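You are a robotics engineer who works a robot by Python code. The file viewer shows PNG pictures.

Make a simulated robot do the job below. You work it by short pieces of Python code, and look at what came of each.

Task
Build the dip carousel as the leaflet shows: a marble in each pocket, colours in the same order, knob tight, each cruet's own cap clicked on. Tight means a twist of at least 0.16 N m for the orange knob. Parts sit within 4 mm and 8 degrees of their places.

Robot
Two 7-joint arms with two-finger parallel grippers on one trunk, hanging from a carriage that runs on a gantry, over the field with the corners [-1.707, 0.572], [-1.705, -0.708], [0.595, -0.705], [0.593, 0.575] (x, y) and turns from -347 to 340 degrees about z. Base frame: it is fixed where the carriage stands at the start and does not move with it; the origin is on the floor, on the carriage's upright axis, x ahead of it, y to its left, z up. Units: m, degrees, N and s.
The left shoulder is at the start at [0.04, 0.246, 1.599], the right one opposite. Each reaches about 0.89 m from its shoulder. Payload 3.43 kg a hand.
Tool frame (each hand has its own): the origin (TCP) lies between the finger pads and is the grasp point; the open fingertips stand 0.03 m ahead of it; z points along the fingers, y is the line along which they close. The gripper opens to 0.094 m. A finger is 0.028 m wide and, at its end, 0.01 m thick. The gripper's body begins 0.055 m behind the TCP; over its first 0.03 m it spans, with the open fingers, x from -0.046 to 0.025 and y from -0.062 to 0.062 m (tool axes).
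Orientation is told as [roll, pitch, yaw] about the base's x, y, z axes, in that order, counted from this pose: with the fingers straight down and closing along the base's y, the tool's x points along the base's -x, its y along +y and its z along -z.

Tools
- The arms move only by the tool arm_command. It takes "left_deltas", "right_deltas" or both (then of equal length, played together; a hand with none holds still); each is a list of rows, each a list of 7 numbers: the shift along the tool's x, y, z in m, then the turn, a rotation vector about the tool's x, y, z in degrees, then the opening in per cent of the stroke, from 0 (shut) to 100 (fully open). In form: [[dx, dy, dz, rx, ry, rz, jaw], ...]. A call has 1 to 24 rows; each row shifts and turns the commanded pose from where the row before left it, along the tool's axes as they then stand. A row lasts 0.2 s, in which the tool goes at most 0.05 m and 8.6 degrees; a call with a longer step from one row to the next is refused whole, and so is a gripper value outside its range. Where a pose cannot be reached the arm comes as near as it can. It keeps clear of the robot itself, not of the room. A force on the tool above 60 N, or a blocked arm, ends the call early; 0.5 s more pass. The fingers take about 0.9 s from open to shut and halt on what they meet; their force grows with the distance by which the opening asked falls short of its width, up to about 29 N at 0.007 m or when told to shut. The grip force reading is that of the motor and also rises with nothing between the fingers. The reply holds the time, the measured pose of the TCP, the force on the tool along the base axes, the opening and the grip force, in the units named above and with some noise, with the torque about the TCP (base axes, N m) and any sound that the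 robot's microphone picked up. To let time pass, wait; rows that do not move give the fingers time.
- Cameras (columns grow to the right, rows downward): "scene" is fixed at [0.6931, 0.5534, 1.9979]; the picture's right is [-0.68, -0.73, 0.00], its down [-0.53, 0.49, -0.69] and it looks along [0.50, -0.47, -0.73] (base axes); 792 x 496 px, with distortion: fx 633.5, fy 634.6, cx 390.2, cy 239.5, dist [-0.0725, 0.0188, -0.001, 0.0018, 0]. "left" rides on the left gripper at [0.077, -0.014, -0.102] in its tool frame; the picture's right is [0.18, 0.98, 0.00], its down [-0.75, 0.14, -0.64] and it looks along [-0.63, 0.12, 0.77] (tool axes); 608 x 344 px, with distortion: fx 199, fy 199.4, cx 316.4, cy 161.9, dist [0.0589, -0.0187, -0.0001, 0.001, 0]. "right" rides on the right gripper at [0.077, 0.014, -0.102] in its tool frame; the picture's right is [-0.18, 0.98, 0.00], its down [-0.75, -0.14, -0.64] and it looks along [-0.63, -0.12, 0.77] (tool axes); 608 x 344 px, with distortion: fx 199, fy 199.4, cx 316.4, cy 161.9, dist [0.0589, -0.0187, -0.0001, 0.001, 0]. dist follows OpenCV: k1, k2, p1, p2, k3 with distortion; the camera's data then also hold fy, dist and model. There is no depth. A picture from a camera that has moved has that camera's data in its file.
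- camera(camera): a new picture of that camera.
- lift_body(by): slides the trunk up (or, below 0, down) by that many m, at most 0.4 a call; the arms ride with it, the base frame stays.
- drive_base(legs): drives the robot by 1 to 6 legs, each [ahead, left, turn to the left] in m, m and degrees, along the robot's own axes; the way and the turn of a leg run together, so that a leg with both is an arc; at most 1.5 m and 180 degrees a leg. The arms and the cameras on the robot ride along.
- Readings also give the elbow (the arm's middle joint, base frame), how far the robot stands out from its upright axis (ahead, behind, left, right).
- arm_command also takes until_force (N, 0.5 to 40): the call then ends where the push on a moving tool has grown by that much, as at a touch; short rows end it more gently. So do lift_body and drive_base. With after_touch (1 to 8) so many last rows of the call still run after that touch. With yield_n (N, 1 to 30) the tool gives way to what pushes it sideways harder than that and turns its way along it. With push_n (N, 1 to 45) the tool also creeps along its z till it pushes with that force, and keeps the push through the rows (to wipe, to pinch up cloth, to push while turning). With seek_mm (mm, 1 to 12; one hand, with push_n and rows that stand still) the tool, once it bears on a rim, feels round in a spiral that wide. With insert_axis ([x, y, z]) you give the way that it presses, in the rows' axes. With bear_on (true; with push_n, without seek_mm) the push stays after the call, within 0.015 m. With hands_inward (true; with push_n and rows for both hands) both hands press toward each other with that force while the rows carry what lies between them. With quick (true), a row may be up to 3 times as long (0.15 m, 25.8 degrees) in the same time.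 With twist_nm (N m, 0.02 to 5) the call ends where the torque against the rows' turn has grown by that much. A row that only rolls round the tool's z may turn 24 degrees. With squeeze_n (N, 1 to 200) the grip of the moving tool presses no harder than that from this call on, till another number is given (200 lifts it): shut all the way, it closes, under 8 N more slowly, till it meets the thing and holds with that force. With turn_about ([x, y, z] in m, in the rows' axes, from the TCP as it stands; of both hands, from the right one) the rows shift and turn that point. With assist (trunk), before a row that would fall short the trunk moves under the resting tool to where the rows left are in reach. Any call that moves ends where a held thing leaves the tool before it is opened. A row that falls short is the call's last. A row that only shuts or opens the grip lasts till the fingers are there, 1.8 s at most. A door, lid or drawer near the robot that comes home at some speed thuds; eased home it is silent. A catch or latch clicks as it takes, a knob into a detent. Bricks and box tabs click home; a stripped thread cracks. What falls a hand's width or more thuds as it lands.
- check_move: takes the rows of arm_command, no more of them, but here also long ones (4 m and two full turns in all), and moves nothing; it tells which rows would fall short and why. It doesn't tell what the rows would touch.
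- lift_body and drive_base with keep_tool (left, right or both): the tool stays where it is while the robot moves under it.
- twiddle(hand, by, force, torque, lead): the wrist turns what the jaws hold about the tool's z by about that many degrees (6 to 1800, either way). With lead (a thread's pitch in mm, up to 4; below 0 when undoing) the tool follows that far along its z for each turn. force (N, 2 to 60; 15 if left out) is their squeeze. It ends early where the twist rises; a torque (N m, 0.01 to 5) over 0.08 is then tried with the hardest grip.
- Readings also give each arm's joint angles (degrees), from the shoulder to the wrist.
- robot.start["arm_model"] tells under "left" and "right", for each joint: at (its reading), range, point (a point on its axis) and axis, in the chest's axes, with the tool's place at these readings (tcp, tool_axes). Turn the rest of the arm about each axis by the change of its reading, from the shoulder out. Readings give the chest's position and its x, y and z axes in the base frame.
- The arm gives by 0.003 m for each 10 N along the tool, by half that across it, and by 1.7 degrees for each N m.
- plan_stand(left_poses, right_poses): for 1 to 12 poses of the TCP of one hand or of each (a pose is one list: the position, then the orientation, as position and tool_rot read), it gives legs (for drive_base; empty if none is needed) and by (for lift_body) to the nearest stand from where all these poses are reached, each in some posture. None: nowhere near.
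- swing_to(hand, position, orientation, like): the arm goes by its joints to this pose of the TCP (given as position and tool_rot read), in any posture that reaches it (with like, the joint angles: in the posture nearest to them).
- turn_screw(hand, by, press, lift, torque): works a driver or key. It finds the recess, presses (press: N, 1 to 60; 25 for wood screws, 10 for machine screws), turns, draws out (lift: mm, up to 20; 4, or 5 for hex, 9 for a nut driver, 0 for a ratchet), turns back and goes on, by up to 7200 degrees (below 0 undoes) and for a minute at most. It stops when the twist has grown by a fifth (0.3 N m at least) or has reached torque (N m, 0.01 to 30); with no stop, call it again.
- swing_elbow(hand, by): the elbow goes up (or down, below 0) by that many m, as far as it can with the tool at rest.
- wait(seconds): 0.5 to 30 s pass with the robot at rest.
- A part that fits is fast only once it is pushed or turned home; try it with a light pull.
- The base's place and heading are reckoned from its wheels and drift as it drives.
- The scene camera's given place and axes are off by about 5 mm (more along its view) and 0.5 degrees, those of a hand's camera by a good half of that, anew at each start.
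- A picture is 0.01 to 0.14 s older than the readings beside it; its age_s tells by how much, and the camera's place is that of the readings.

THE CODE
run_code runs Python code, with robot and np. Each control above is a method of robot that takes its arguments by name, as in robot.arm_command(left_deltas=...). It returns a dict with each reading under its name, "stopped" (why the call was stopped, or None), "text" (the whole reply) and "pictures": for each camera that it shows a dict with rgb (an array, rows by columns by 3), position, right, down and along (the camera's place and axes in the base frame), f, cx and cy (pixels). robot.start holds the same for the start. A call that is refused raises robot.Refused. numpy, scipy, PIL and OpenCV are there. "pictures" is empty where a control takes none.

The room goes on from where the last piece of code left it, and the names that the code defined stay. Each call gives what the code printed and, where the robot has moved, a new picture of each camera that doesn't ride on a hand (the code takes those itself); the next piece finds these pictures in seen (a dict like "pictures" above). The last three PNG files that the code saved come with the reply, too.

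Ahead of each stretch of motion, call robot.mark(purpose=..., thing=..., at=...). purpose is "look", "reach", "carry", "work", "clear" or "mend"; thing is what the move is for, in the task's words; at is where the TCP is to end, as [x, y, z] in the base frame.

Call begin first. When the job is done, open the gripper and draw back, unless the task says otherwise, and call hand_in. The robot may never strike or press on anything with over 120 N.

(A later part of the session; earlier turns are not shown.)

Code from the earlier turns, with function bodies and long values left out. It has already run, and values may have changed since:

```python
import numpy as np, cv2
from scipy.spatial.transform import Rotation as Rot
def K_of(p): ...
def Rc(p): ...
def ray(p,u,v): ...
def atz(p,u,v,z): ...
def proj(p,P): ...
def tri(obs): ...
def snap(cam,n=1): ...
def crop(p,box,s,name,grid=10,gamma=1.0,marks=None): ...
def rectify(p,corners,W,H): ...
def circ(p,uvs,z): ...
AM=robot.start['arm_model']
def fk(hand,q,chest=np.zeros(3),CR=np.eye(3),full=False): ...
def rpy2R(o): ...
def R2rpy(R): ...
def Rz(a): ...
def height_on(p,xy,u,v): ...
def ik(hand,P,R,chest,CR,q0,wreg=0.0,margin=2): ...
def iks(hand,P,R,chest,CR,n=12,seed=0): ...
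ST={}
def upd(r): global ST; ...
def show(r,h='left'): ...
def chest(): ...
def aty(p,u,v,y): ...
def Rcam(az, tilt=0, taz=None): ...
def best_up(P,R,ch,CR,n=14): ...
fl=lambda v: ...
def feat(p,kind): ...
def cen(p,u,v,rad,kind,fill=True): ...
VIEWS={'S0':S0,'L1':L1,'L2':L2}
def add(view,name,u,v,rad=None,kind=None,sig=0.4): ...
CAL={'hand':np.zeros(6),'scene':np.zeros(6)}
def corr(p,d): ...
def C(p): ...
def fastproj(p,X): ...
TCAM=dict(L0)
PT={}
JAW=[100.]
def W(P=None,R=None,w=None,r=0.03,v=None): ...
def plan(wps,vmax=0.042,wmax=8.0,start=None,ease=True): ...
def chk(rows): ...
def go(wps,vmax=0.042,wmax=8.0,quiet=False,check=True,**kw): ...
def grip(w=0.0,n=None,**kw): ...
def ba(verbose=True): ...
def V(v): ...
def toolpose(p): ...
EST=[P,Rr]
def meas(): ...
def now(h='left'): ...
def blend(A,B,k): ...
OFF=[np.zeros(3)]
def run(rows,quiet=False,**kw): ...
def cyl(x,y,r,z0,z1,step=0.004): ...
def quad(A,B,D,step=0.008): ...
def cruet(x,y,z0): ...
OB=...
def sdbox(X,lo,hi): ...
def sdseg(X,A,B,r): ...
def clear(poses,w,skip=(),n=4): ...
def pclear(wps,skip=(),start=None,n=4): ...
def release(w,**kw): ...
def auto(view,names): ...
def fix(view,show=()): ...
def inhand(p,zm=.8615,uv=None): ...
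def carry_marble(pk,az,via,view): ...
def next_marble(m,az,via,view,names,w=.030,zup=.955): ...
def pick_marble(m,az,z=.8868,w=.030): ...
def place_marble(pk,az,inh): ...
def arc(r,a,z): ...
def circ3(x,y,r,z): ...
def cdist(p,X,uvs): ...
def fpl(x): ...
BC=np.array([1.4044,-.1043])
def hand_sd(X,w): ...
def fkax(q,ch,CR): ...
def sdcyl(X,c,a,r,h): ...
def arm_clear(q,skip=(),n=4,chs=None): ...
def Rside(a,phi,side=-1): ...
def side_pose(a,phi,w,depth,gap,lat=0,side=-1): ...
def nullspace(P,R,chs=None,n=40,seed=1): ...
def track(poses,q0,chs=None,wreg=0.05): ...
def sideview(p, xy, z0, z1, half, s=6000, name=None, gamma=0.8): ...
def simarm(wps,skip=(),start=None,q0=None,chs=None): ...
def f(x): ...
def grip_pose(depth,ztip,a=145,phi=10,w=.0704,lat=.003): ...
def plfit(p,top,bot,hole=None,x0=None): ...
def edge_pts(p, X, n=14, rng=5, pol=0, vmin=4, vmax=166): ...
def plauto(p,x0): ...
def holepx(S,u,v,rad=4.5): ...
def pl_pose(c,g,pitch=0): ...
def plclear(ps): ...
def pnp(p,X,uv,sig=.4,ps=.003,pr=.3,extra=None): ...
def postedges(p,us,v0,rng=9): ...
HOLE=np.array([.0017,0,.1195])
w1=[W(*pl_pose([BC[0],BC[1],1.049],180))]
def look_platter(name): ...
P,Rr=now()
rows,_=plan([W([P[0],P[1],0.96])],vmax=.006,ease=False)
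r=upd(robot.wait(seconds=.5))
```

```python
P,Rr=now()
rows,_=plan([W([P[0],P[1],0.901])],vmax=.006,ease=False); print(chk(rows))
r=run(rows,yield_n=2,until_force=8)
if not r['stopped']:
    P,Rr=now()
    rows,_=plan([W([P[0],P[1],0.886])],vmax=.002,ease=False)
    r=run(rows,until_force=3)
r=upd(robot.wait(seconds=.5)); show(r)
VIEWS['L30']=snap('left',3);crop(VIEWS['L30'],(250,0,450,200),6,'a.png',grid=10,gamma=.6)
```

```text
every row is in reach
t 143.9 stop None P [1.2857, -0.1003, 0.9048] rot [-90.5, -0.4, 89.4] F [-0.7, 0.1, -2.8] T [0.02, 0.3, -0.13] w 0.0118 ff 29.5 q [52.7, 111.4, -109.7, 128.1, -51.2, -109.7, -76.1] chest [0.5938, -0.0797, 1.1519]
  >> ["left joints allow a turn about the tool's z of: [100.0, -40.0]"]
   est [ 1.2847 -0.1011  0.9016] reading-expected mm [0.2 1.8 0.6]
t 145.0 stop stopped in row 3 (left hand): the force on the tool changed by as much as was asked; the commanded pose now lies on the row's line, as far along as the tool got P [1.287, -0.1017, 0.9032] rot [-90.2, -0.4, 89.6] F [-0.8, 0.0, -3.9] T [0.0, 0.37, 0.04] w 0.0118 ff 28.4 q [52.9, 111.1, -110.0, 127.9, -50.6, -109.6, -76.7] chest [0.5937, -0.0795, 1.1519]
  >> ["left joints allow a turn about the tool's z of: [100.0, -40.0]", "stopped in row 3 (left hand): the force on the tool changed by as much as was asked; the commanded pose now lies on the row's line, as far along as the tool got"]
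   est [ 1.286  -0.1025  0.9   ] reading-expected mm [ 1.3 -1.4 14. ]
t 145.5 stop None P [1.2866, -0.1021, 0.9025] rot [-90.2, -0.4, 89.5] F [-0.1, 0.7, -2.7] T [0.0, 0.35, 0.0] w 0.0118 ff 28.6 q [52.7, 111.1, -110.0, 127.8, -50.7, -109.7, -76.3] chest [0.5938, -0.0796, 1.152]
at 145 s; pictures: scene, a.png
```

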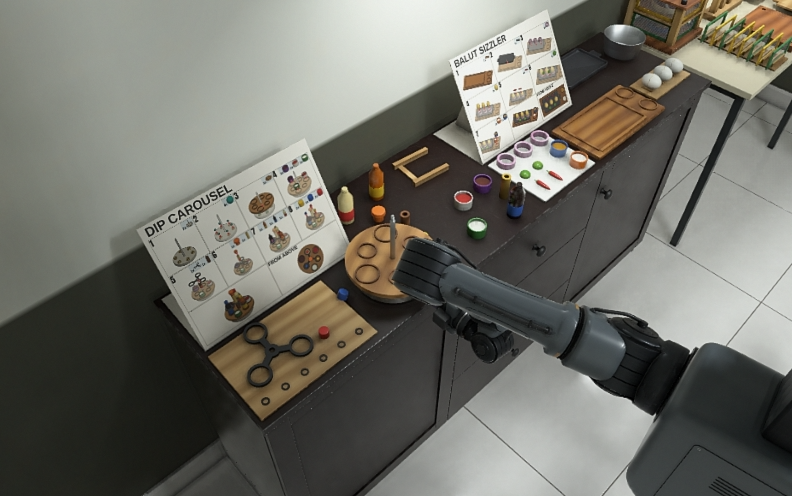

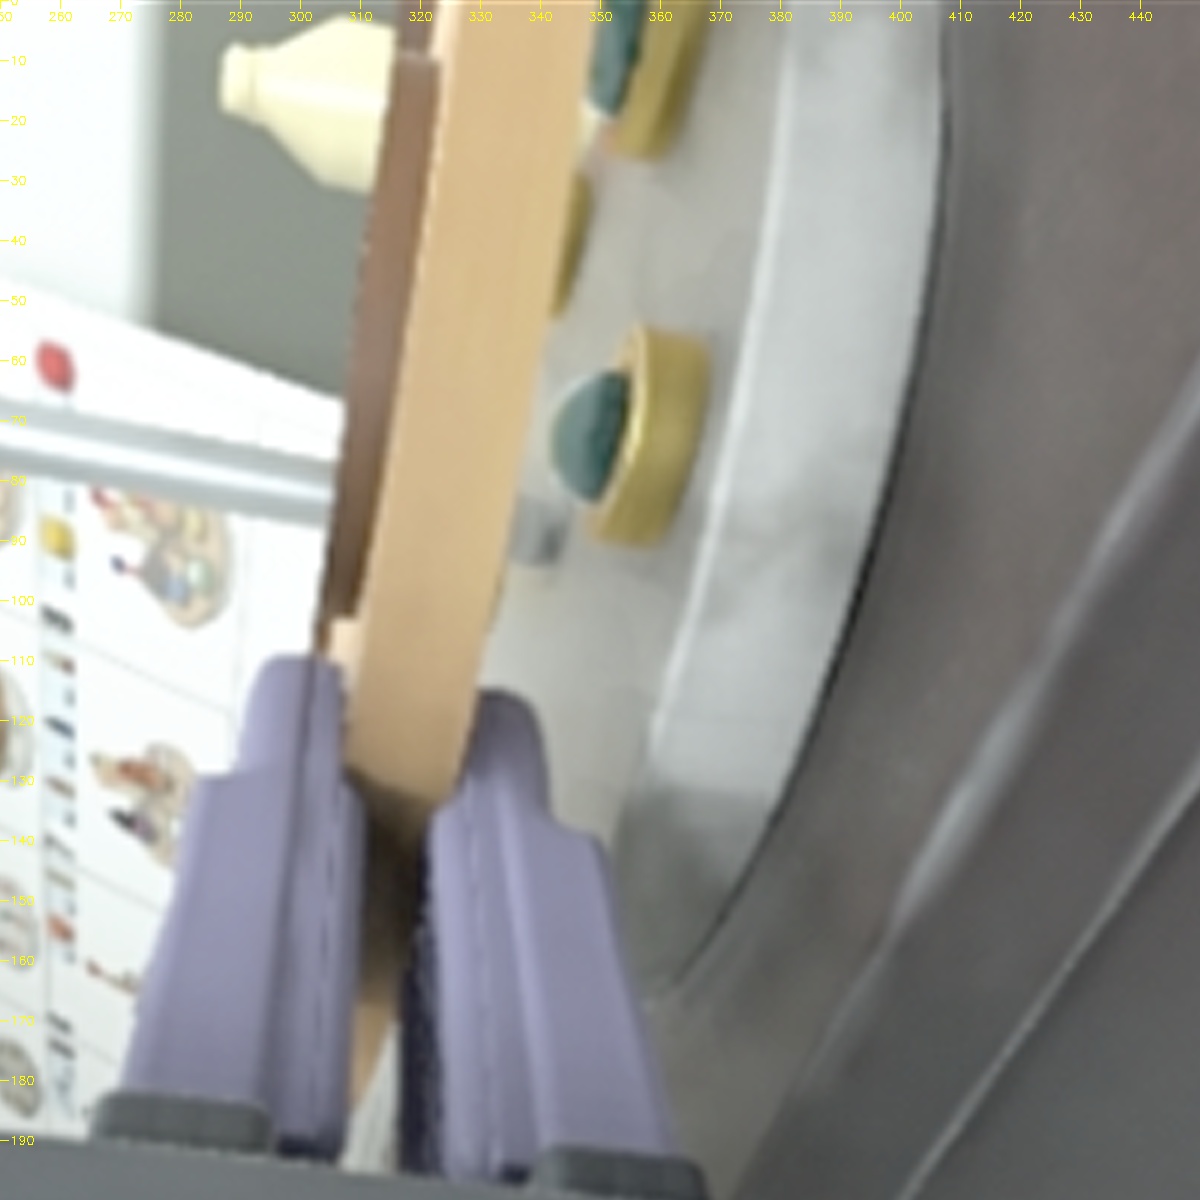

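```python
P,Rr=now()
rows,_=plan([W([P[0],P[1],0.887])],vmax=.002,ease=False)
r=run(rows,until_force=4.5)
r=upd(robot.wait(seconds=.5)); show(r)
VIEWS['L30']=snap('left',3);crop(VIEWS['L30'],(250,0,450,200),6,'a.png',grid=10,gamma=.6)
```

```text
t 146.9 stop stopped in row 4 (left hand): the force on the tool changed by as much as was asked; the commanded pose now lies on the row's line, as far along as the tool got P [1.2874, -0.1021, 0.8984] rot [-90.2, -0.4, 89.6] F [0.2, -0.1, -3.8] T [-0.02, 0.37, 0.02] w 0.0118 ff 29.1 q [52.7, 110.3, -110.6, 127.2, -49.9, -109.8, -76.5] chest [0.5937, -0.0796, 1.1519]
  >> ["left joints allow a turn about the tool's z of: [100.0, -40.0]", "stopped in row 4 (left hand): the force on the tool changed by as much as was asked; the commanded pose now lies on the row's line, as far along as the tool got"]
   est [ 1.2864 -0.1029  0.8952] reading-expected mm [ 0.4 -0.4  8.2]
t 147.4 stop None P [1.2874, -0.1021, 0.8985] rot [-90.2, -0.4, 89.6] F [-1.0, 0.1, -2.8] T [0.0, 0.35, 0.0] w 0.0118 ff 28.8 q [52.7, 110.3, -110.6, 127.2, -49.9, -109.8, -76.4] chest [0.5937, -0.0796, 1.1519]
at 147 s; pictures: scene, a.png
```

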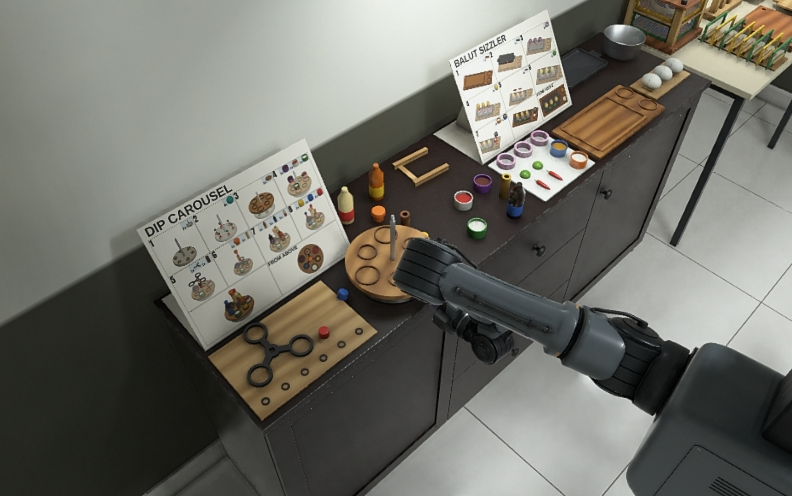

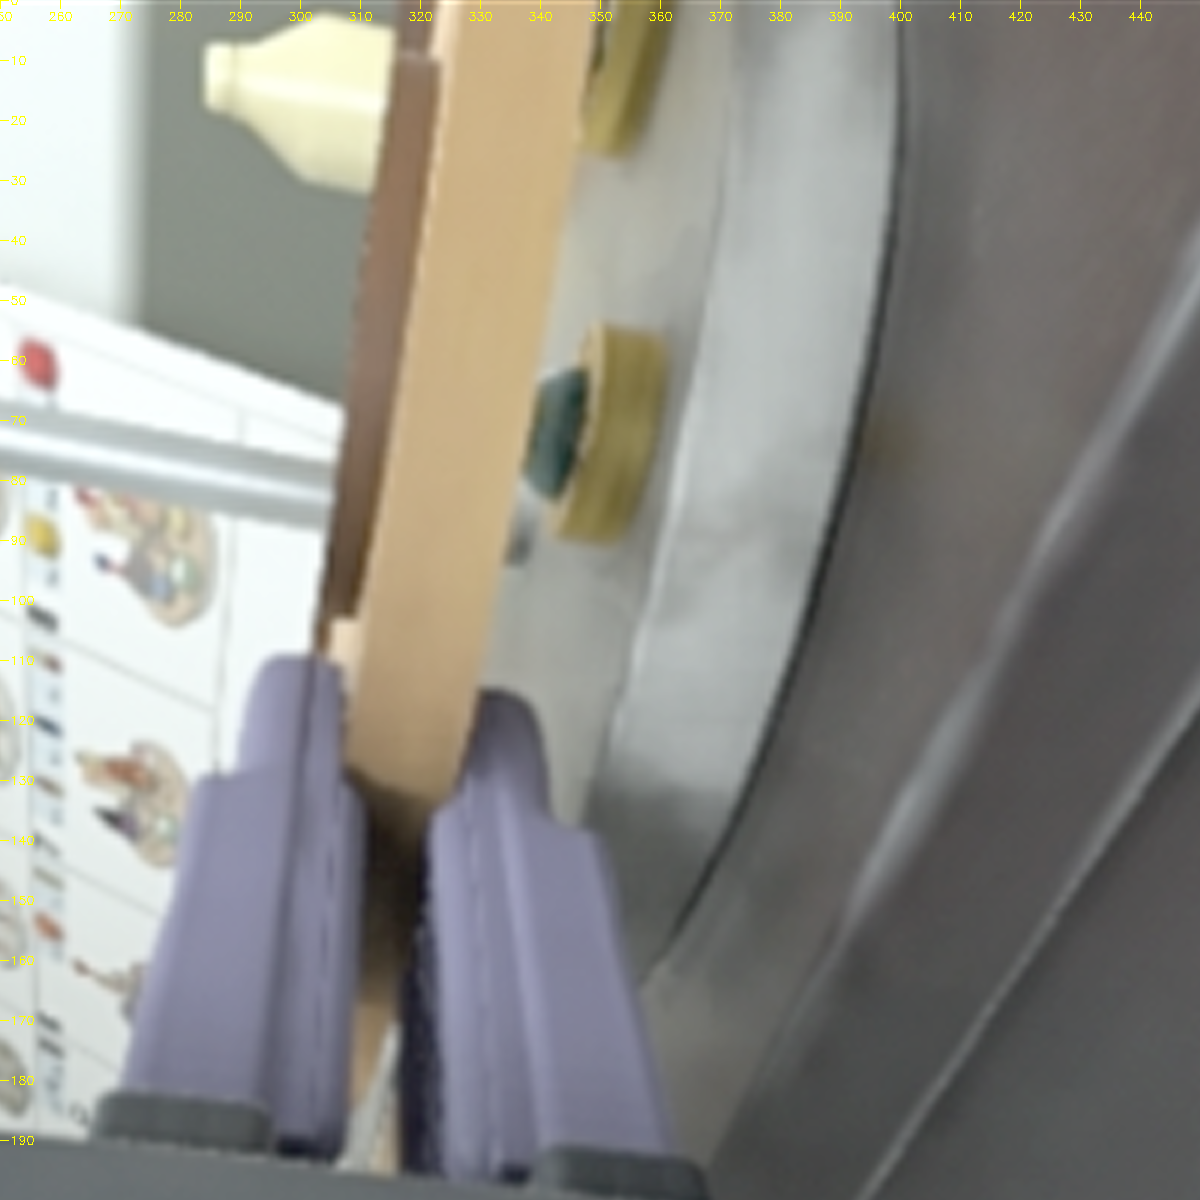

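```python
tc=corr(TCAM,CAL['hand']); P,Rr=now()
Xm=Rr.T@(PT['p-151']-P); print(Xm)
for nm,uv in [('ring top centre',(347.5,72)),('ring foot near',(358.5,73))]:
    d=ray(tc,*uv);o=tc['position']; rr=np.hypot(Xm[0]-o[0],Xm[2]-o[2])-(0.012 if 'foot' in nm else 0.0); X=o+d*rr/np.hypot(d[0],d[2]); print(nm,X)
d=ray(tc,342,73);o=tc['position']; print('marble top in the earlier picture',o+d*np.hypot(Xm[0]-o[0],Xm[2]-o[2])/np.hypot(d[0],d[2]))
```

```text
[0.0337 0.0203 0.0587]
ring top centre [0.0354 0.0192 0.0592]
ring foot near [0.039  0.0246 0.0477]
marble top in the earlier picture [0.0341 0.0153 0.0588]
at 147 s; pictures: none, as the robot has not moved
```

```python
P,Rr=now()
rows,_=plan([W(P+[-.0005,0,-.0052])],vmax=.0018,ease=False)
r=run(rows+[[0,0,0,0,0,0,0]]*3,until_force=9)
VIEWS['L30']=snap('left',3);crop(VIEWS['L30'],(250,0,450,200),6,'a.png',grid=10,gamma=.6)
```

```text
t 148.7 stop None P [1.2856, -0.1016, 0.8939] rot [-90.7, -0.2, 89.7] F [-1.6, 1.2, -1.0] T [-0.03, 0.15, 0.08] w 0.0118 ff 29.0 q [52.7, 109.3, -111.4, 126.5, -48.7, -110.4, -76.6] chest [0.5938, -0.0795, 1.152]
  >> ["left joints allow a turn about the tool's z of: [100.0, -40.0]"]
   est [ 1.2855 -0.1028  0.8902] reading-expected mm [-1.3  0.5  0.7]
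at 149 s; pictures: scene, a.png
```

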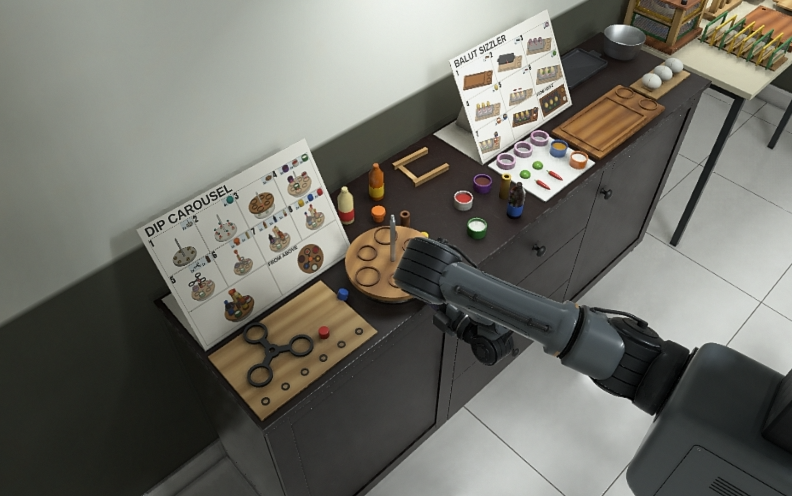

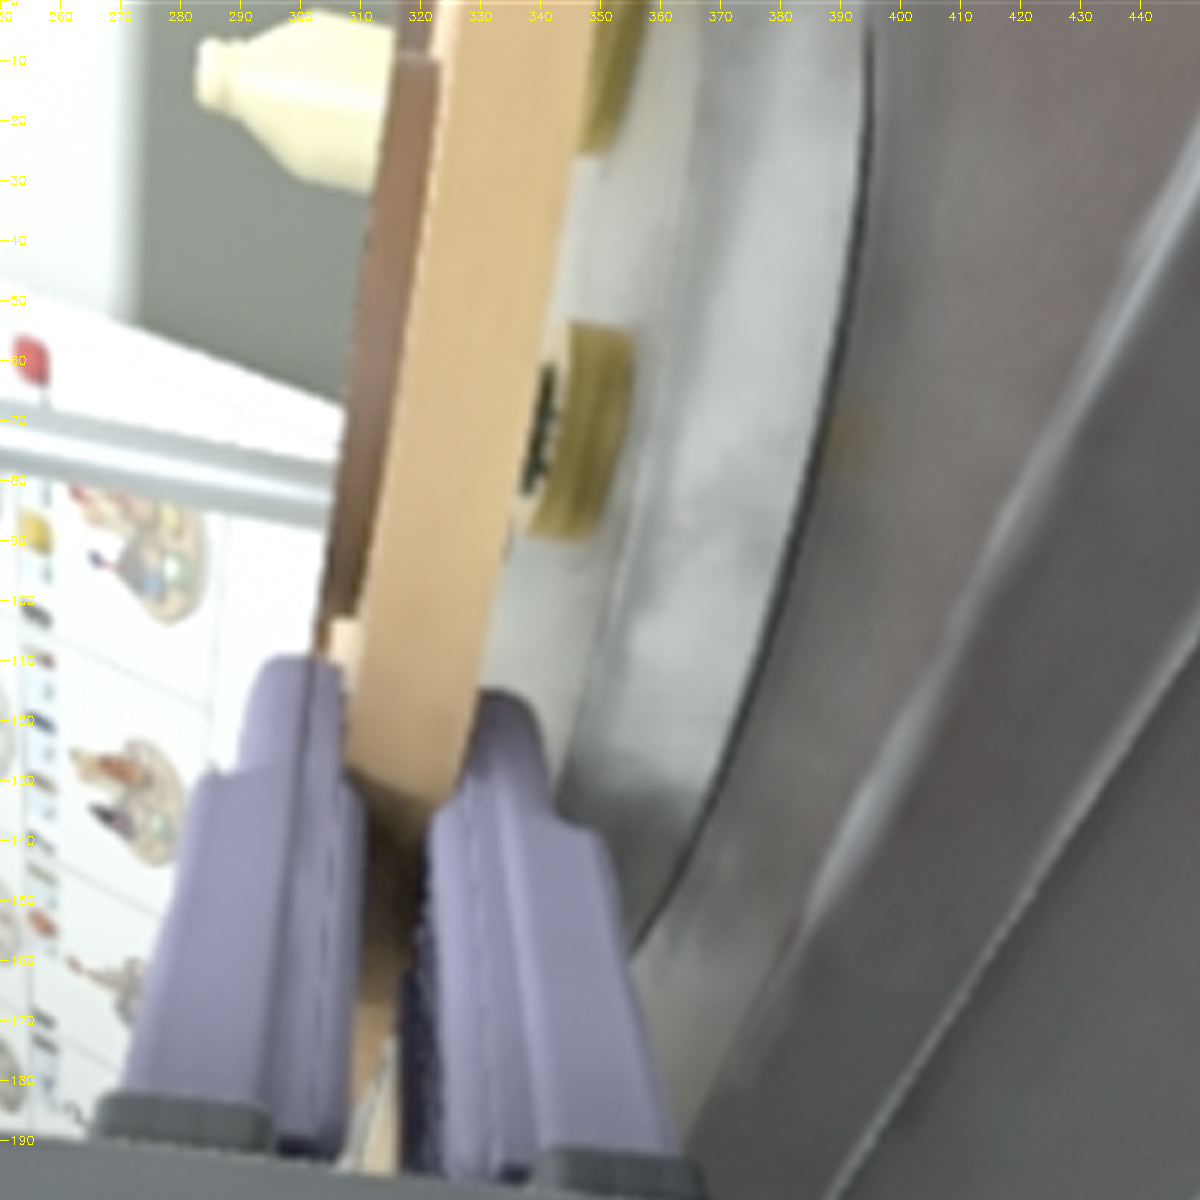

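```python
robot.mark(purpose='clear',thing='platter',at=[1.25,-0.103,0.891])
r=release(.0205)
P,Rr=now()
OB['platter']=cyl(*BC,.1105,.885,.901,.006); OB.pop('marbles')
OB['rails']=np.vstack([quad([1.585,-.48,.862],[1.585,-.355,.862],[1.602,-.48,.862],.004),quad([1.66,-.48,.862],[1.66,-.355,.862],[1.675,-.48,.862],.004)])
wps=[W(P+[-.042,0,0],r=.008,v=.015),W([1.245,-.125,.96],Rside(180,20),.03,r=.04),W([1.33,-.25,1.03],Rcam(-95),.072)]
print(pclear(wps,skip=['platter','base'])); print(pclear(wps[1:],start=(wps[0]['P'],Rr))); tr=simarm(wps)
rows,_=plan(wps); print(len(rows),chk(rows))
```

```text
t 150.1 stop None P [1.2875, -0.1013, 0.893] rot [-90.3, -0.7, 89.6] F [0.0, -0.6, 1.8] T [0.02, 0.02, -0.02] w 0.0205 ff 0.0 q [52.5, 109.4, -111.2, 126.4, -49.1, -110.0, -76.6] chest [0.5941, -0.0796, 1.152]
  >> ["left joints allow a turn about the tool's z of: [100.0, -40.0]"]
   est [ 1.2858 -0.1026  0.8901] reading-expected mm [ 1.   0.6 -0.4]
[(0.0897, 'post', 'tip', 0), (0.1366, 'green', 'tip', 27), (0.1411, 'yelcap', 'tip', 27), (0.1459, 'brown', 'tip', 27)]
[(0.0183, 'platter', 'tip', 0), (0.0394, 'base', 'tip', 0), (0.0919, 'post', 'tip', 13), (0.1366, 'green', 'tip', 24)]
arm (0.1422, 'platter', 'j5', 0) max err 8.6 end q [  14.  118.  -26.   83.  -83.   29. -119.]
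16 left hand would fall short: row 6, 7, 8, 9, 10, 11, 12, 13, 14, 15, 16 (row 6: joint 4 at its end (1 is at the shoulder); short by 0.014 m and 4.0 degrees; another posture of the arm reaches the last pose; with assist the robot looks for a place from which the rows are in reach)
at 150 s; pictures: scene
```

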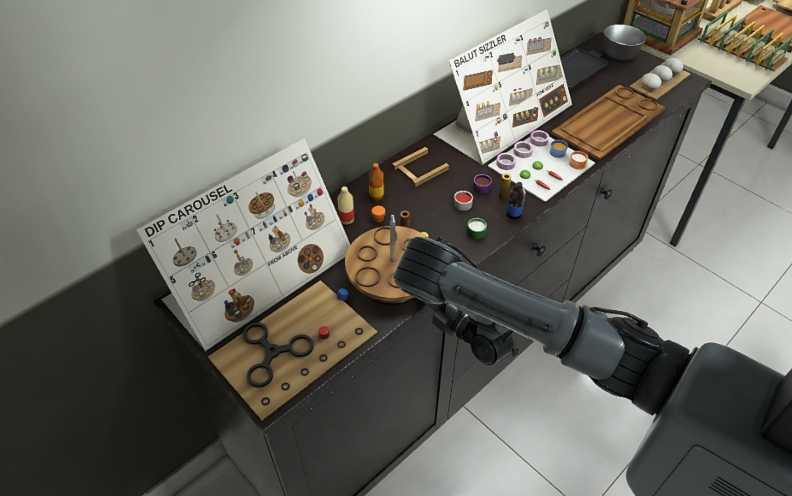

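```python
P,Rr=now()
wps=[W(P+[-.036,0,.0005],r=.006,v=.015),W([1.265,-.165,.925],Rside(175,15),.03,r=.04),W([1.33,-.23,.99],Rside(175,50),.05,r=.05),W([1.41,-.25,1.02],Rcam(-95),.072)]
print(pclear(wps,skip=['platter','base'])); print(pclear(wps[1:],start=(wps[0]['P'],Rr))); tr=simarm(wps); print([t[0].round(0) for t in tr[::4]])
rows,_=plan(wps); print(len(rows),chk(rows))
```

```text
[(0.0898, 'post', 'tip', 0), (0.0947, 'brown', 'tip', 28), (0.1114, 'green', 'tip', 19), (0.1203, 'yelcap', 'tip', 18)]
[(0.0067, 'platter', 'tip', 5), (0.0304, 'base', 'tip', 2), (0.091, 'post', 'body', 18), (0.0947, 'brown', 'tip', 26)]
arm (0.1423, 'platter', 'j5', 0) max err 0.2 end q [ -14.  117.  -13.   56.  -82.   37. -135.]
[array([  53.,  109., -113.,  128.,  -46., -112.,  -79.]), array([  58.,  116., -102.,  137.,  -52.,  -97.,  -89.]), array([ 82., 118., -86., 131., -83., -55., -92.]), array([  62.,  113.,  -59.,  108.,  -83.,  -19., -107.]), array([  14.,  112.,  -23.,   73.,  -83.,   16., -126.])]
15 every row is in reach
at 150 s; pictures: scene
```

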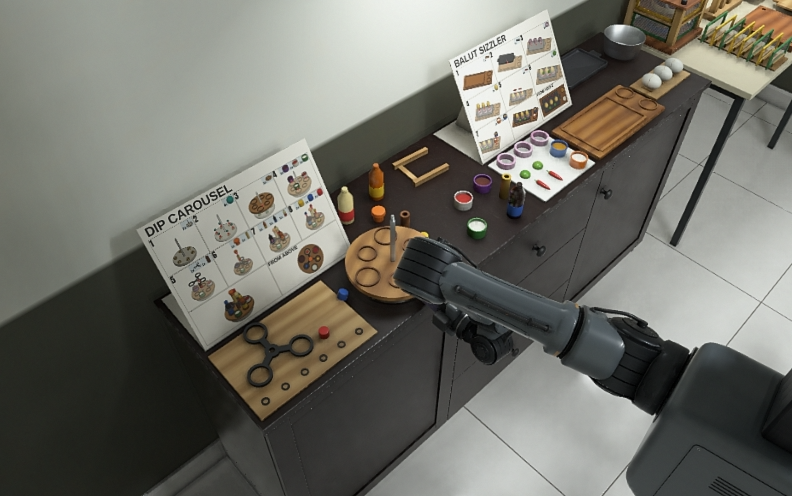

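```python
import inspect
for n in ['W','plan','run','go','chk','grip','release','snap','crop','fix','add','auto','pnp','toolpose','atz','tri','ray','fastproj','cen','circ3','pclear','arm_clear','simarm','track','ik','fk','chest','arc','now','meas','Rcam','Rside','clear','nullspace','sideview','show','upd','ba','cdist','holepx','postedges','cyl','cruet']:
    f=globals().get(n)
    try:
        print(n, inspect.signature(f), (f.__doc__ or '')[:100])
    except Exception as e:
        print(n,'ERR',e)
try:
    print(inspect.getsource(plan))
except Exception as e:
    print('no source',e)
print(np.round(np.array(rows),4))
print(OFF,JAW,EST)
print(list(OB.keys()))
print({k:np.round(v,4).tolist() for k,v in PT.items()})
```

```text
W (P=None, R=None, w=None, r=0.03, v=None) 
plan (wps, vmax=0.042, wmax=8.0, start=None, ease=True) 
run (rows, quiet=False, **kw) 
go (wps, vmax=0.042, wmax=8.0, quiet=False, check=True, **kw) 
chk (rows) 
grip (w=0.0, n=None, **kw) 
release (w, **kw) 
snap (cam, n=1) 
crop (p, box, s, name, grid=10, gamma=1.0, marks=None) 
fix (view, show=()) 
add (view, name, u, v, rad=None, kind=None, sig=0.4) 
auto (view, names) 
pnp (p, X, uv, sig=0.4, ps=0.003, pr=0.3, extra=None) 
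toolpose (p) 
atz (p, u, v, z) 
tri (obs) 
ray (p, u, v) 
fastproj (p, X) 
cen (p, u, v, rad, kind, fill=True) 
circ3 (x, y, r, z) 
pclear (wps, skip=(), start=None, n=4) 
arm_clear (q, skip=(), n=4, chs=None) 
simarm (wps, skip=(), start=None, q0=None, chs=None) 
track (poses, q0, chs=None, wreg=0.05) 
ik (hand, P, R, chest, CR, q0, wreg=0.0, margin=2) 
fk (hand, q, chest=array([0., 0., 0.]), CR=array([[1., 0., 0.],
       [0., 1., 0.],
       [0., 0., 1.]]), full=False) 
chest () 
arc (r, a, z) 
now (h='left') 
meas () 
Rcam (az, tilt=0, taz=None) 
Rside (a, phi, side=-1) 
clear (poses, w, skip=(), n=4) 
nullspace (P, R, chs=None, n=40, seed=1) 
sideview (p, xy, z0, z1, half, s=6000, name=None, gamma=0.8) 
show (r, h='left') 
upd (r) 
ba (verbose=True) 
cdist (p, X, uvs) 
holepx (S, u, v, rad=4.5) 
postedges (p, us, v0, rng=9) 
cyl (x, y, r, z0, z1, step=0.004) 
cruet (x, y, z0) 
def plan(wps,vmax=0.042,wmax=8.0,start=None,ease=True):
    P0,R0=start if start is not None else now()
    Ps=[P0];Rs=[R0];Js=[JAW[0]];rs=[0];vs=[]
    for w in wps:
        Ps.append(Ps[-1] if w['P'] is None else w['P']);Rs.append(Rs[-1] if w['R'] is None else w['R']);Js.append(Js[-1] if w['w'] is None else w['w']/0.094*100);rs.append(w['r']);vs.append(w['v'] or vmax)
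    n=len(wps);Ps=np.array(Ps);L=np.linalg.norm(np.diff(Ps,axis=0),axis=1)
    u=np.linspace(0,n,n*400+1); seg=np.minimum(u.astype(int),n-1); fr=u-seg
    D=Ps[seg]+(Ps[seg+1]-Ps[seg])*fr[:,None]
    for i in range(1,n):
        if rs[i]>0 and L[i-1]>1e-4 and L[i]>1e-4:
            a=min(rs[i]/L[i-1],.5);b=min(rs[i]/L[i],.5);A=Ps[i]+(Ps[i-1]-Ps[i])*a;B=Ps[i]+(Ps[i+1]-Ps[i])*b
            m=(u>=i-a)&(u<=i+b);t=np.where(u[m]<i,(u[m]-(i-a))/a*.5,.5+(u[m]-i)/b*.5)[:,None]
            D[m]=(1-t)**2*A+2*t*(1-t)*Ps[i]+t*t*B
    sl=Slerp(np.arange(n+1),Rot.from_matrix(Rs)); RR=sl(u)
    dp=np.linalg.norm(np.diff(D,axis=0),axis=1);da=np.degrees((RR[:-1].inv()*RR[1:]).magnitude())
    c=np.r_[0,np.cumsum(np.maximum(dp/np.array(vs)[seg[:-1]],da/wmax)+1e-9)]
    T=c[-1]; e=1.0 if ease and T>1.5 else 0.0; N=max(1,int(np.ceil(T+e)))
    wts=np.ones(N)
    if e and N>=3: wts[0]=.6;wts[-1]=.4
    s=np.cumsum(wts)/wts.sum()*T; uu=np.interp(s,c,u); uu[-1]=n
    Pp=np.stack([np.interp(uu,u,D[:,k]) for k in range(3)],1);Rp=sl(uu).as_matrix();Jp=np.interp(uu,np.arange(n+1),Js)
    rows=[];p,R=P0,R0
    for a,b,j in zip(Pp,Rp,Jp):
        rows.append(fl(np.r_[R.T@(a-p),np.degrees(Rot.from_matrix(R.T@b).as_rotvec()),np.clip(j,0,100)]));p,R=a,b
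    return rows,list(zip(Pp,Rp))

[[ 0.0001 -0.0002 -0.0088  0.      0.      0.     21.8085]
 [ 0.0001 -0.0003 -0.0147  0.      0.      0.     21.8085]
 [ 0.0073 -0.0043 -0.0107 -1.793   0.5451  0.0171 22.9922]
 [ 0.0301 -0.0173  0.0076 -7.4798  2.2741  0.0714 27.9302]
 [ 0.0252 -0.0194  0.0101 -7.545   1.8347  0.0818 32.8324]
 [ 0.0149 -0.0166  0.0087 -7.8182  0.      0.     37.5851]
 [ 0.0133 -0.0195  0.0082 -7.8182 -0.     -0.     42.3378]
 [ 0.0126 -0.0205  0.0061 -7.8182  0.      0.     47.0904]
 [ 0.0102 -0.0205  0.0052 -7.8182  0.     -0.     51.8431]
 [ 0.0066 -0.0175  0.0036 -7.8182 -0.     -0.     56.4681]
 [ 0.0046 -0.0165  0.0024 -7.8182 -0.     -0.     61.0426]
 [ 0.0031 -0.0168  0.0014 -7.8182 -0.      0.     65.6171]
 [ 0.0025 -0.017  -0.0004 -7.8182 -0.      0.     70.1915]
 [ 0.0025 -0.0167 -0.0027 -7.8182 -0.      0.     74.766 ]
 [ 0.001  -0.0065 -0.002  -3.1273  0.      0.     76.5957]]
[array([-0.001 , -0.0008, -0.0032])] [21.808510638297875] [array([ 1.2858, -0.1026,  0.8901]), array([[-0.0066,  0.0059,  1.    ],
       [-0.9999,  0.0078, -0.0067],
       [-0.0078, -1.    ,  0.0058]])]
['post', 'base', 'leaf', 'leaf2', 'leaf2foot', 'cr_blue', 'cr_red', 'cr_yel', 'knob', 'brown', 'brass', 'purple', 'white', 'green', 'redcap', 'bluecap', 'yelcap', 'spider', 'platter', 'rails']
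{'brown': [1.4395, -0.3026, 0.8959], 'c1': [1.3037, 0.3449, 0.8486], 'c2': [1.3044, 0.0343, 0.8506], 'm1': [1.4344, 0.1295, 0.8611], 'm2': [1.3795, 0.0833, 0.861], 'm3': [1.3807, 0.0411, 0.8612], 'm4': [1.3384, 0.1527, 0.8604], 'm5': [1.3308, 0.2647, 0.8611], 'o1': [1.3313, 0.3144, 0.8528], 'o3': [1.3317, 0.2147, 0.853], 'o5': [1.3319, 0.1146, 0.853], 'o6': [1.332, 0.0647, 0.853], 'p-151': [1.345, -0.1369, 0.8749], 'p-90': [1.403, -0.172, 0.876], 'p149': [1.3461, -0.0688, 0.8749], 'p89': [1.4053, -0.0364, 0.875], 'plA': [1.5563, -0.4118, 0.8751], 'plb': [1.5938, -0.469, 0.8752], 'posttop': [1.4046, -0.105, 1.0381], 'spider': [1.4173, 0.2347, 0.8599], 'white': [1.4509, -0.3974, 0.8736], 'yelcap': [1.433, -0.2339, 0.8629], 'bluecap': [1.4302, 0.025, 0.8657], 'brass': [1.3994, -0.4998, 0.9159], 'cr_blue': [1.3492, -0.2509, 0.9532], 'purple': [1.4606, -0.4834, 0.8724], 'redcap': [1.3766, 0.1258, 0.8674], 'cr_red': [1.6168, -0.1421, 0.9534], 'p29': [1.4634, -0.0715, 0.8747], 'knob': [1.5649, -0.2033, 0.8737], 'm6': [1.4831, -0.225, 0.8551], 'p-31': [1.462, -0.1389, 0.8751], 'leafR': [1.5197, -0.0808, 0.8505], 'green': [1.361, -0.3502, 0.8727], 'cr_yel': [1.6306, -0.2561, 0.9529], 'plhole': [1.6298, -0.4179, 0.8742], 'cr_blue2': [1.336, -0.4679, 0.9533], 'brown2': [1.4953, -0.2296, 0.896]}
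at 150 s; pictures: none, as the robot has not moved
```

```python
from PIL import Image
s=snap('scene',3); h=snap('left',2)
Image.fromarray(np.clip(s['rgb'],0,255).astype(np.uint8)).resize((1584,992),Image.LANCZOS).save('s.png')
Image.fromarray(np.clip(h['rgb'],0,255).astype(np.uint8)).resize((1216,688),Image.LANCZOS).save('h.png')
```

```text
at 150 s; pictures: s.png, h.png
```

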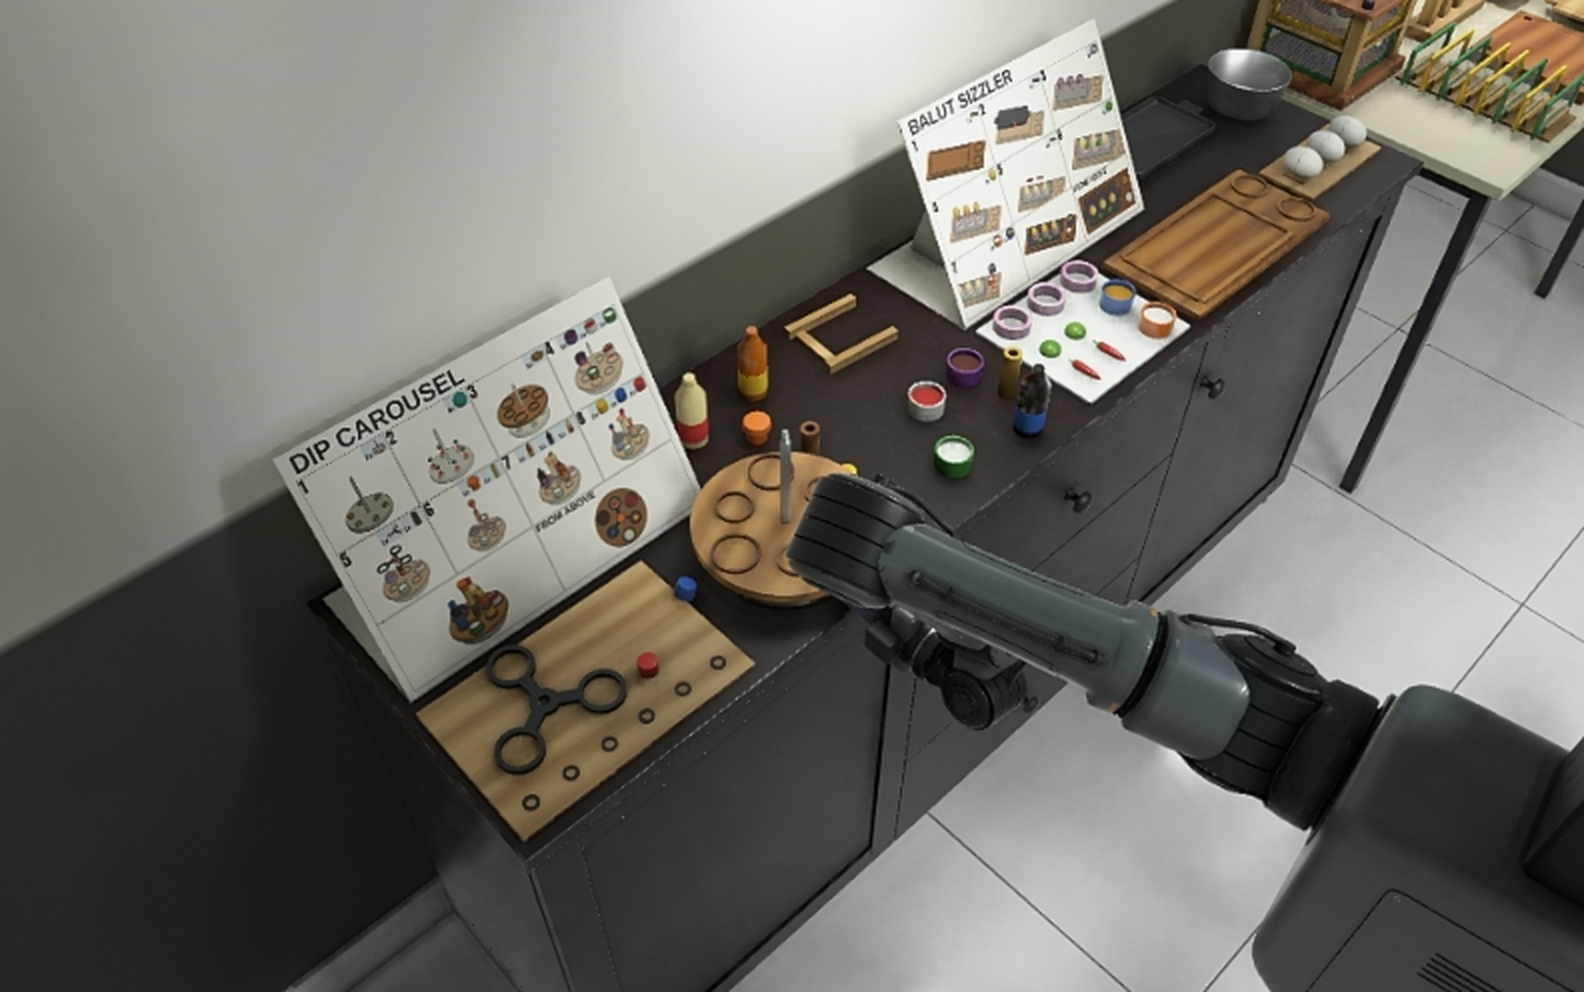

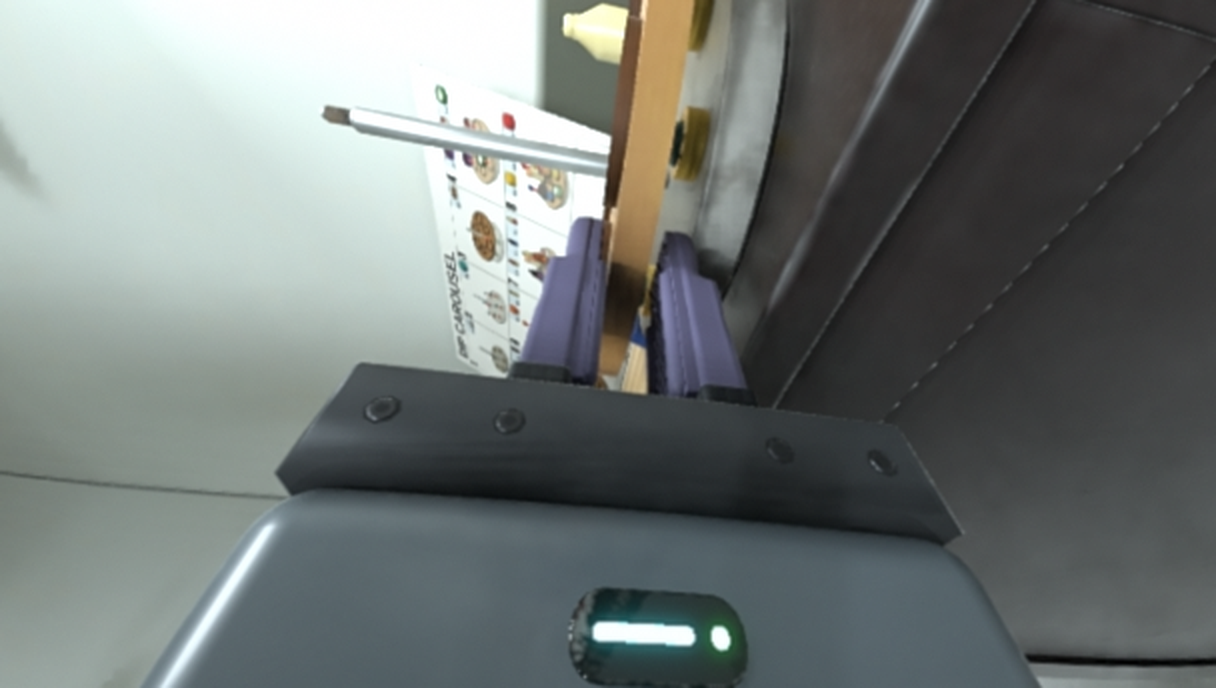

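```python
def Rz(a): return Rot.from_euler('z',a,degrees=True).as_matrix()
def stand(x,y,hd,z=1.152): return (np.array([x,y,z]),Rz(hd))
chs2=stand(0.594,-0.18,-91)
print('shoulder',chs2[0]+chs2[1]@[.04,.246,0])
for nm,P,az in [('white',(1.451,-0.398,0.891),-100),('white',(1.451,-0.398,0.891),-150),('purple',(1.4606,-0.4834,0.891),-10),('green',(1.361,-0.35,0.891),45),('green seat',(1.404,-0.029,0.94),90),('spider',(1.36,0.16,0.885),-121)]:
    print(nm,az)
    for q in nullspace(np.array(P),Rcam(az),chs2,n=30)[:8]: print('   ',q.round(0),fkax(q,*chs2)[0][3].round(2))
```

```text
shoulder [ 0.8393 -0.2243  1.152 ]
white -100
    [  87.   70. -145.    4.  -82.   57. -160.] [ 1.15 -0.36  1.12]
    [ 107.   77. -144.   17.  -82.   37. -158.] [ 1.16 -0.33  1.16]
    [ -57.  101.   21.   25.  -79.   36. -153.] [ 1.17 -0.31  1.17]
    [ -26.  105.  -22.   42.  -64.   44. -136.] [ 1.17 -0.29  1.21]
    [ -22.  108.  -34.   48.  -53.   48. -126.] [ 1.17 -0.29  1.22]
    [ -21.  111.  -42.   53.  -40.   51. -115.] [ 1.16 -0.29  1.24]
    [ -22.  113.  -46.   55.  -34.   53. -110.] [ 1.16 -0.29  1.25]
    [-26. 117. -54.  59. -12.  55. -93.] [ 1.15 -0.3   1.26]
white -150
    [ -22.  113.  -46.   55.  -33.   53. -159.] [ 1.16 -0.29  1.25]
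    [ -31.  119.  -58.   59.    5.   55. -130.] [ 1.15 -0.32  1.26]
    [ 139.   61.  116.   56.   29.   53. -112.] [ 1.15 -0.33  1.25]
    [ -42.  119.  -64.   55.   32.   53. -110.] [ 1.15 -0.33  1.25]
    [ -48.  119.  -66.   52.   44.   51. -100.] [ 1.15 -0.34  1.24]
    [-53. 118. -68.  48.  53.  48. -92.] [ 1.15 -0.34  1.22]
    [-58. 117. -69.  43.  62.  45. -84.] [ 1.15 -0.34  1.21]
    [-64. 115. -70.  37.  70.  41. -77.] [ 1.16 -0.34  1.19]
purple -10
    [  35.   56.   48.   41.    3. -104. -170.] [ 1.13 -0.35  1.02]
    [  47.   67.   44.   18.  -49.  -94. -123.] [ 1.16 -0.33  1.09]
    [  65.   72.   20.    4.  -50.  -84. -122.] [ 1.16 -0.33  1.14]
    [-64. 114.  -8.  31. -38.  65. -20.] [ 1.15 -0.36  1.18]
    [-56. 115. -20.  38. -25.  64.  -8.] [ 1.15 -0.35  1.2 ]
    [126.  64. 145.  41.   3.  64.  15.] [ 1.15 -0.35  1.21]
    [-54. 117. -36.  41.   5.  64.  17.] [ 1.15 -0.35  1.21]
    [125.  63. 142.  40.  15.  64.  25.] [ 1.15 -0.35  1.21]
green 45
    [ 69. 112. -80.  77. -82.  10.  12.] [ 1.17 -0.14  1.19]
    [ 22. 120. -68.  85. -50.  31.  29.] [ 1.15 -0.19  1.29]
    [  4. 125. -68.  88. -27.  37.  42.] [ 1.13 -0.23  1.33]
    [168.  50. 110.  90.  -5.  39.  56.] [ 1.12 -0.28  1.34]
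    [-16. 131. -71.  90.   2.  39.  60.] [ 1.11 -0.29  1.34]
    [160.  48. 109.  89.   7.  39.  63.] [ 1.11 -0.31  1.34]
    [-48. 135. -78.  85.  48.  31.  87.] [ 1.1  -0.4   1.29]
    [-60. 136. -81.  82.  62.  25.  95.] [ 1.09 -0.42  1.26]
green seat 90
    [ 69. 132. -94.  54. -82.  24.  14.] [ 1.11 -0.04  1.23]
    [  33.  133. -116.   73.  -21.   51.   57.] [ 1.11 -0.1   1.32]
    [  29.  132. -119.   73.  -11.   52.   64.] [ 1.11 -0.12  1.32]
    [  26.  131. -121.   74.   -2.   52.   70.] [ 1.12 -0.13  1.33]
    [  21.  129. -125.   73.   12.   52.   79.] [ 1.12 -0.14  1.32]
    [  11.  120. -137.   68.   46.   46.  103.] [ 1.14 -0.18  1.3 ]
    [   8.  116. -142.   65.   57.   42.  111.] [ 1.15 -0.19  1.28]
spider -121
    [ -43.   40.  137.   53.   20. -110.    7.] [ 1.08 -0.05  0.99]
    [ -41.   41.  145.   54.   -5. -109.   26.] [ 1.08 -0.05  0.98]
at 150 s; pictures: none, as the robot has not moved
```

```python
P0,R0=now(); ch,CR=chest()
Pb=P0+R0@[0,0,-0.04]
q1,_,_=ik('left',Pb,R0,ch,CR,ST['left_joint angles'],wreg=.05); print(q1.round(0))
Pn=chs2[0]+chs2[1]@CR.T@(Pb-ch); Rn=chs2[1]@CR.T@R0; print(Pn)
for wpsB in ([W(Pn+[0.0,-0.005,.05],Rot.from_rotvec(np.radians(20)*Rn[:,0]*-1).as_matrix()@Rn,.035),W((1.33,-0.36,0.99),Rcam(-100,35,170),.055,r=.05),W((1.451,-0.398,0.96),Rcam(-100),.072)],
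             [W(Pn+[0.01,-0.005,.06],Rot.from_rotvec(np.radians(25)*Rn[:,0]*-1).as_matrix()@Rn,.035),W((1.38,-0.37,0.99),Rcam(-100,30,170),.06,r=.05),W((1.451,-0.398,0.96),Rcam(-100),.072)]):
    print(wpsB[0]['R'].round(2))
    tr=simarm(wpsB,start=(Pn,Rn),q0=q1,chs=chs2); 
    for t in tr[::2]: print(t[0].round(0),round(t[1],1))
    print(pclear(wpsB,start=(Pn,Rn)))
```

```text
[   9.  108.  -83.  133.  -18. -113.  -90.]
[ 1.2318 -0.3158  0.8899]
[[-0.18 -0.33  0.93]
 [-0.98  0.07 -0.17]
 [-0.01 -0.94 -0.34]]
arm (0.1796, 'cr_blue', 'j6', 12) max err 1.7 end q [ -21.  111.  -29.   42.  -68.   51. -138.]
[  10.  110.  -83.  135.  -17. -110.  -91.] 0.0
[ 16. 124. -84. 142. -14. -92. -98.] 0.0
[ 61. 131. -91. 143. -61. -71. -90.] 0.1
[ 64. 135. -82. 136. -63. -48. -99.] 0.0
[  64.  133.  -74.  125.  -67.  -29. -105.] 0.0
[  63.  128.  -69.  110.  -71.  -14. -113.] 0.0
[  59.  119.  -65.   90.  -76.   -1. -123.] 0.0
[  40.  107.  -50.   61.  -83.   10. -139.] 0.1
[ -21.  111.  -29.   42.  -68.   51. -138.] 0.1
[(0.0548, 'white', 'tip', 26), (0.0551, 'green', 'tip', 23), (0.0643, 'cr_blue', 'tip', 21), (0.0699, 'purple', 'tip', 26)]
[[-0.18 -0.41  0.89]
 [-0.98  0.08 -0.16]
 [-0.01 -0.91 -0.42]]
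arm (0.1797, 'cr_blue', 'j6', 11) max err 1.0 end q [ -19.  113.  -35.   45.  -62.   53. -133.]
[  10.  110.  -83.  135.  -17. -110.  -91.] 0.0
[ 15. 124. -84. 142. -15. -91. -97.] 0.0
[ 45. 132. -86. 143. -49. -69. -89.] 0.1
[ 47. 137. -78. 135. -49. -45. -98.] 0.0
[  47.  135.  -72.  122.  -52.  -24. -104.] 0.0
[  45.  130.  -66.  105.  -57.   -6. -112.] 0.0
[  39.  122.  -61.   87.  -63.    9. -120.] 0.0
[  21.  113.  -47.   63.  -71.   24. -133.] 0.0
[ -19.  113.  -35.   45.  -62.   53. -133.] 0.0
[(0.0537, 'green', 'tip', 13), (0.0548, 'white', 'tip', 26), (0.0689, 'cr_blue', 'finger', 22), (0.0699, 'purple', 'tip', 26)]
at 150 s; pictures: none, as the robot has not moved
```

```python
rg=np.array(AM['left']['range'],float)
def up_ok(P,R,chs):
    best=None
    for q0 in ([-40,118,-50,50,0,55,0],[20,130,-120,70,0,50,0],[40,120,-135,45,0,60,0],[140,60,120,55,0,55,0],[-50,115,-20,35,-20,60,0]):
        for q7 in(-120,0,120):
            q0=list(q0);q0[6]=q7
            q,e,a=ik('left',np.array(P,float),R,*chs,q0,wreg=1e-3,margin=3)
            if e<.5 and a<.3 and q[5]>0 and q[0]<100:
                return q
    return None
T={'purple':((1.4606,-0.4834,0.891),Rcam(-10)),'purpleUp':((1.4606,-0.4834,0.96),Rcam(-10)),'brass':((1.3994,-0.4998,0.92),Rcam(-90)),'brassUp':((1.3994,-0.4998,0.99),Rcam(-90)),'dark':((1.336,-0.468,0.924),Rcam(-30)),'darkUp':((1.336,-0.468,1.04),Rcam(-30)),
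   'spider':((1.37,0.16,0.885),Rcam(-121)),'spiderUp':((1.37,0.16,0.97),Rcam(-121)),'redcap':((1.376,0.126,0.888),Rcam(-90))}
for (y,hd,z) in[(-0.18,-91,1.152),(-0.15,-86,1.152),(-0.18,-81,1.152),(-0.22,-81,1.152),(-0.18,-81,1.2),(-0.18,-86,1.2)]:
    cs=stand(0.594,y,hd,z); print(y,hd,z,'shoulder',(cs[0]+cs[1]@[.04,.246,0]).round(3))
    for k,(P,R) in T.items():
        q=up_ok(P,R,cs); print('    ',k,None if q is None else q.round(0))
```

```text
-0.18 -91 1.152 shoulder [ 0.839 -0.224  1.152]
     purple [-60. 114. -14.  34. -33.  64. -16.]
     purpleUp [-50. 118. -23.  34. -39.  70. -21.]
     brass [-32. 124. -37.  63. -24.  54. -82.]
     brassUp [-27. 129. -41.  62. -28.  60. -85.]
     dark [ -9. 125. -43.  83. -39.  40. -28.]
     darkUp [ -5. 134. -41.  80. -50.  51. -35.]
     spider [  70.  132. -141.   40.  -45.   56.  166.]
     spiderUp [  50.  136. -144.   52.  -11.   65. -166.]
     redcap [  56.  132. -144.   56.  -15.   55. -135.]
-0.15 -86 1.152 shoulder [ 0.842 -0.173  1.152]
     purple None
     purpleUp [-63. 124. -20.  29. -12.  76.   6.]
     brass [-49. 129. -22.  54. -21.  59. -75.]
     brassUp [-42. 133. -27.  54. -25.  65. -79.]
     dark [-27. 125. -20.  75. -45.  41. -28.]
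     darkUp [-20. 134. -24.  72. -53.  53. -34.]
     spider [  44.  127. -143.   63.    4.   52. -150.]
     spiderUp [  36.  134. -131.   65.   -7.   59. -159.]
     redcap [  35.  125. -139.   67.   12.   50. -111.]
-0.18 -81 1.152 shoulder [ 0.843 -0.181  1.152]
     purple None
     purpleUp [-63. 129. -17.  32. -16.  74.   3.]
     brass [-51. 132. -19.  57. -21.  57. -76.]
     brassUp [-44. 136. -22.  56. -28.  63. -82.]
     dark [-31. 126. -14.  77. -46.  40. -29.]
     darkUp [-23. 132. -12.  71. -63.  48. -41.]
     spider [  39.  123. -139.   62.    7.   53. -149.]
     spiderUp [  32.  131. -127.   64.   -5.   60. -157.]
     redcap [  38.  126. -127.   66.  -10.   51. -128.]
-0.22 -81 1.152 shoulder [ 0.843 -0.221  1.152]
     purple [-63. 124. -13.  40. -21.  63.  -4.]
     purpleUp [-58. 126. -12.  35. -39.  69. -20.]
     brass [-43. 131. -25.  64. -22.  54. -79.]
     brassUp [-36. 134. -27.  63. -29.  60. -84.]
     dark [-22. 126. -24.  83. -43.  38. -30.]
     darkUp [-15. 136. -26.  80. -50.  50. -35.]
     spider [  51.  124. -144.   53.   -3.   58. -159.]
     spiderUp [  40.  129. -134.   55.   -7.   64. -162.]
     redcap [  53.  126. -127.   55.  -34.   52. -150.]
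-0.18 -81 1.2 shoulder [ 0.843 -0.181  1.2  ]
     purple None
     purpleUp None
     brass [-58. 130. -15.  55. -18.  54. -74.]
     brassUp [-48. 134. -20.  57. -22.  59. -77.]
     dark [-37. 124. -12.  76. -41.  37. -27.]
     darkUp [-25. 128. -11.  74. -59.  43. -38.]
     spider [  49.  120. -144.   59.    2.   50. -153.]
     spiderUp [  38.  128. -130.   63.   -6.   56. -158.]
     redcap [  42.  120. -136.   64.   -1.   48. -121.]
-0.18 -86 1.2 shoulder [ 0.842 -0.203  1.2  ]
     purple None
     purpleUp [-63. 121. -14.  34. -25.  67.  -7.]
     brass [-50. 125. -23.  59. -18.  52. -76.]
     brassUp [-40. 129. -28.  60. -24.  57. -80.]
     dark [-25. 120. -24.  79. -42.  35. -28.]
     darkUp [-15. 130. -29.  80. -48.  46. -32.]
     spider [  74.  128. -136.   43.  -49.   47.  164.]
     spiderUp [  45.  129. -143.   58.    2.   58. -154.]
     redcap [  54.  125. -144.   59.   -8.   50. -127.]
at 150 s; pictures: none, as the robot has not moved
```

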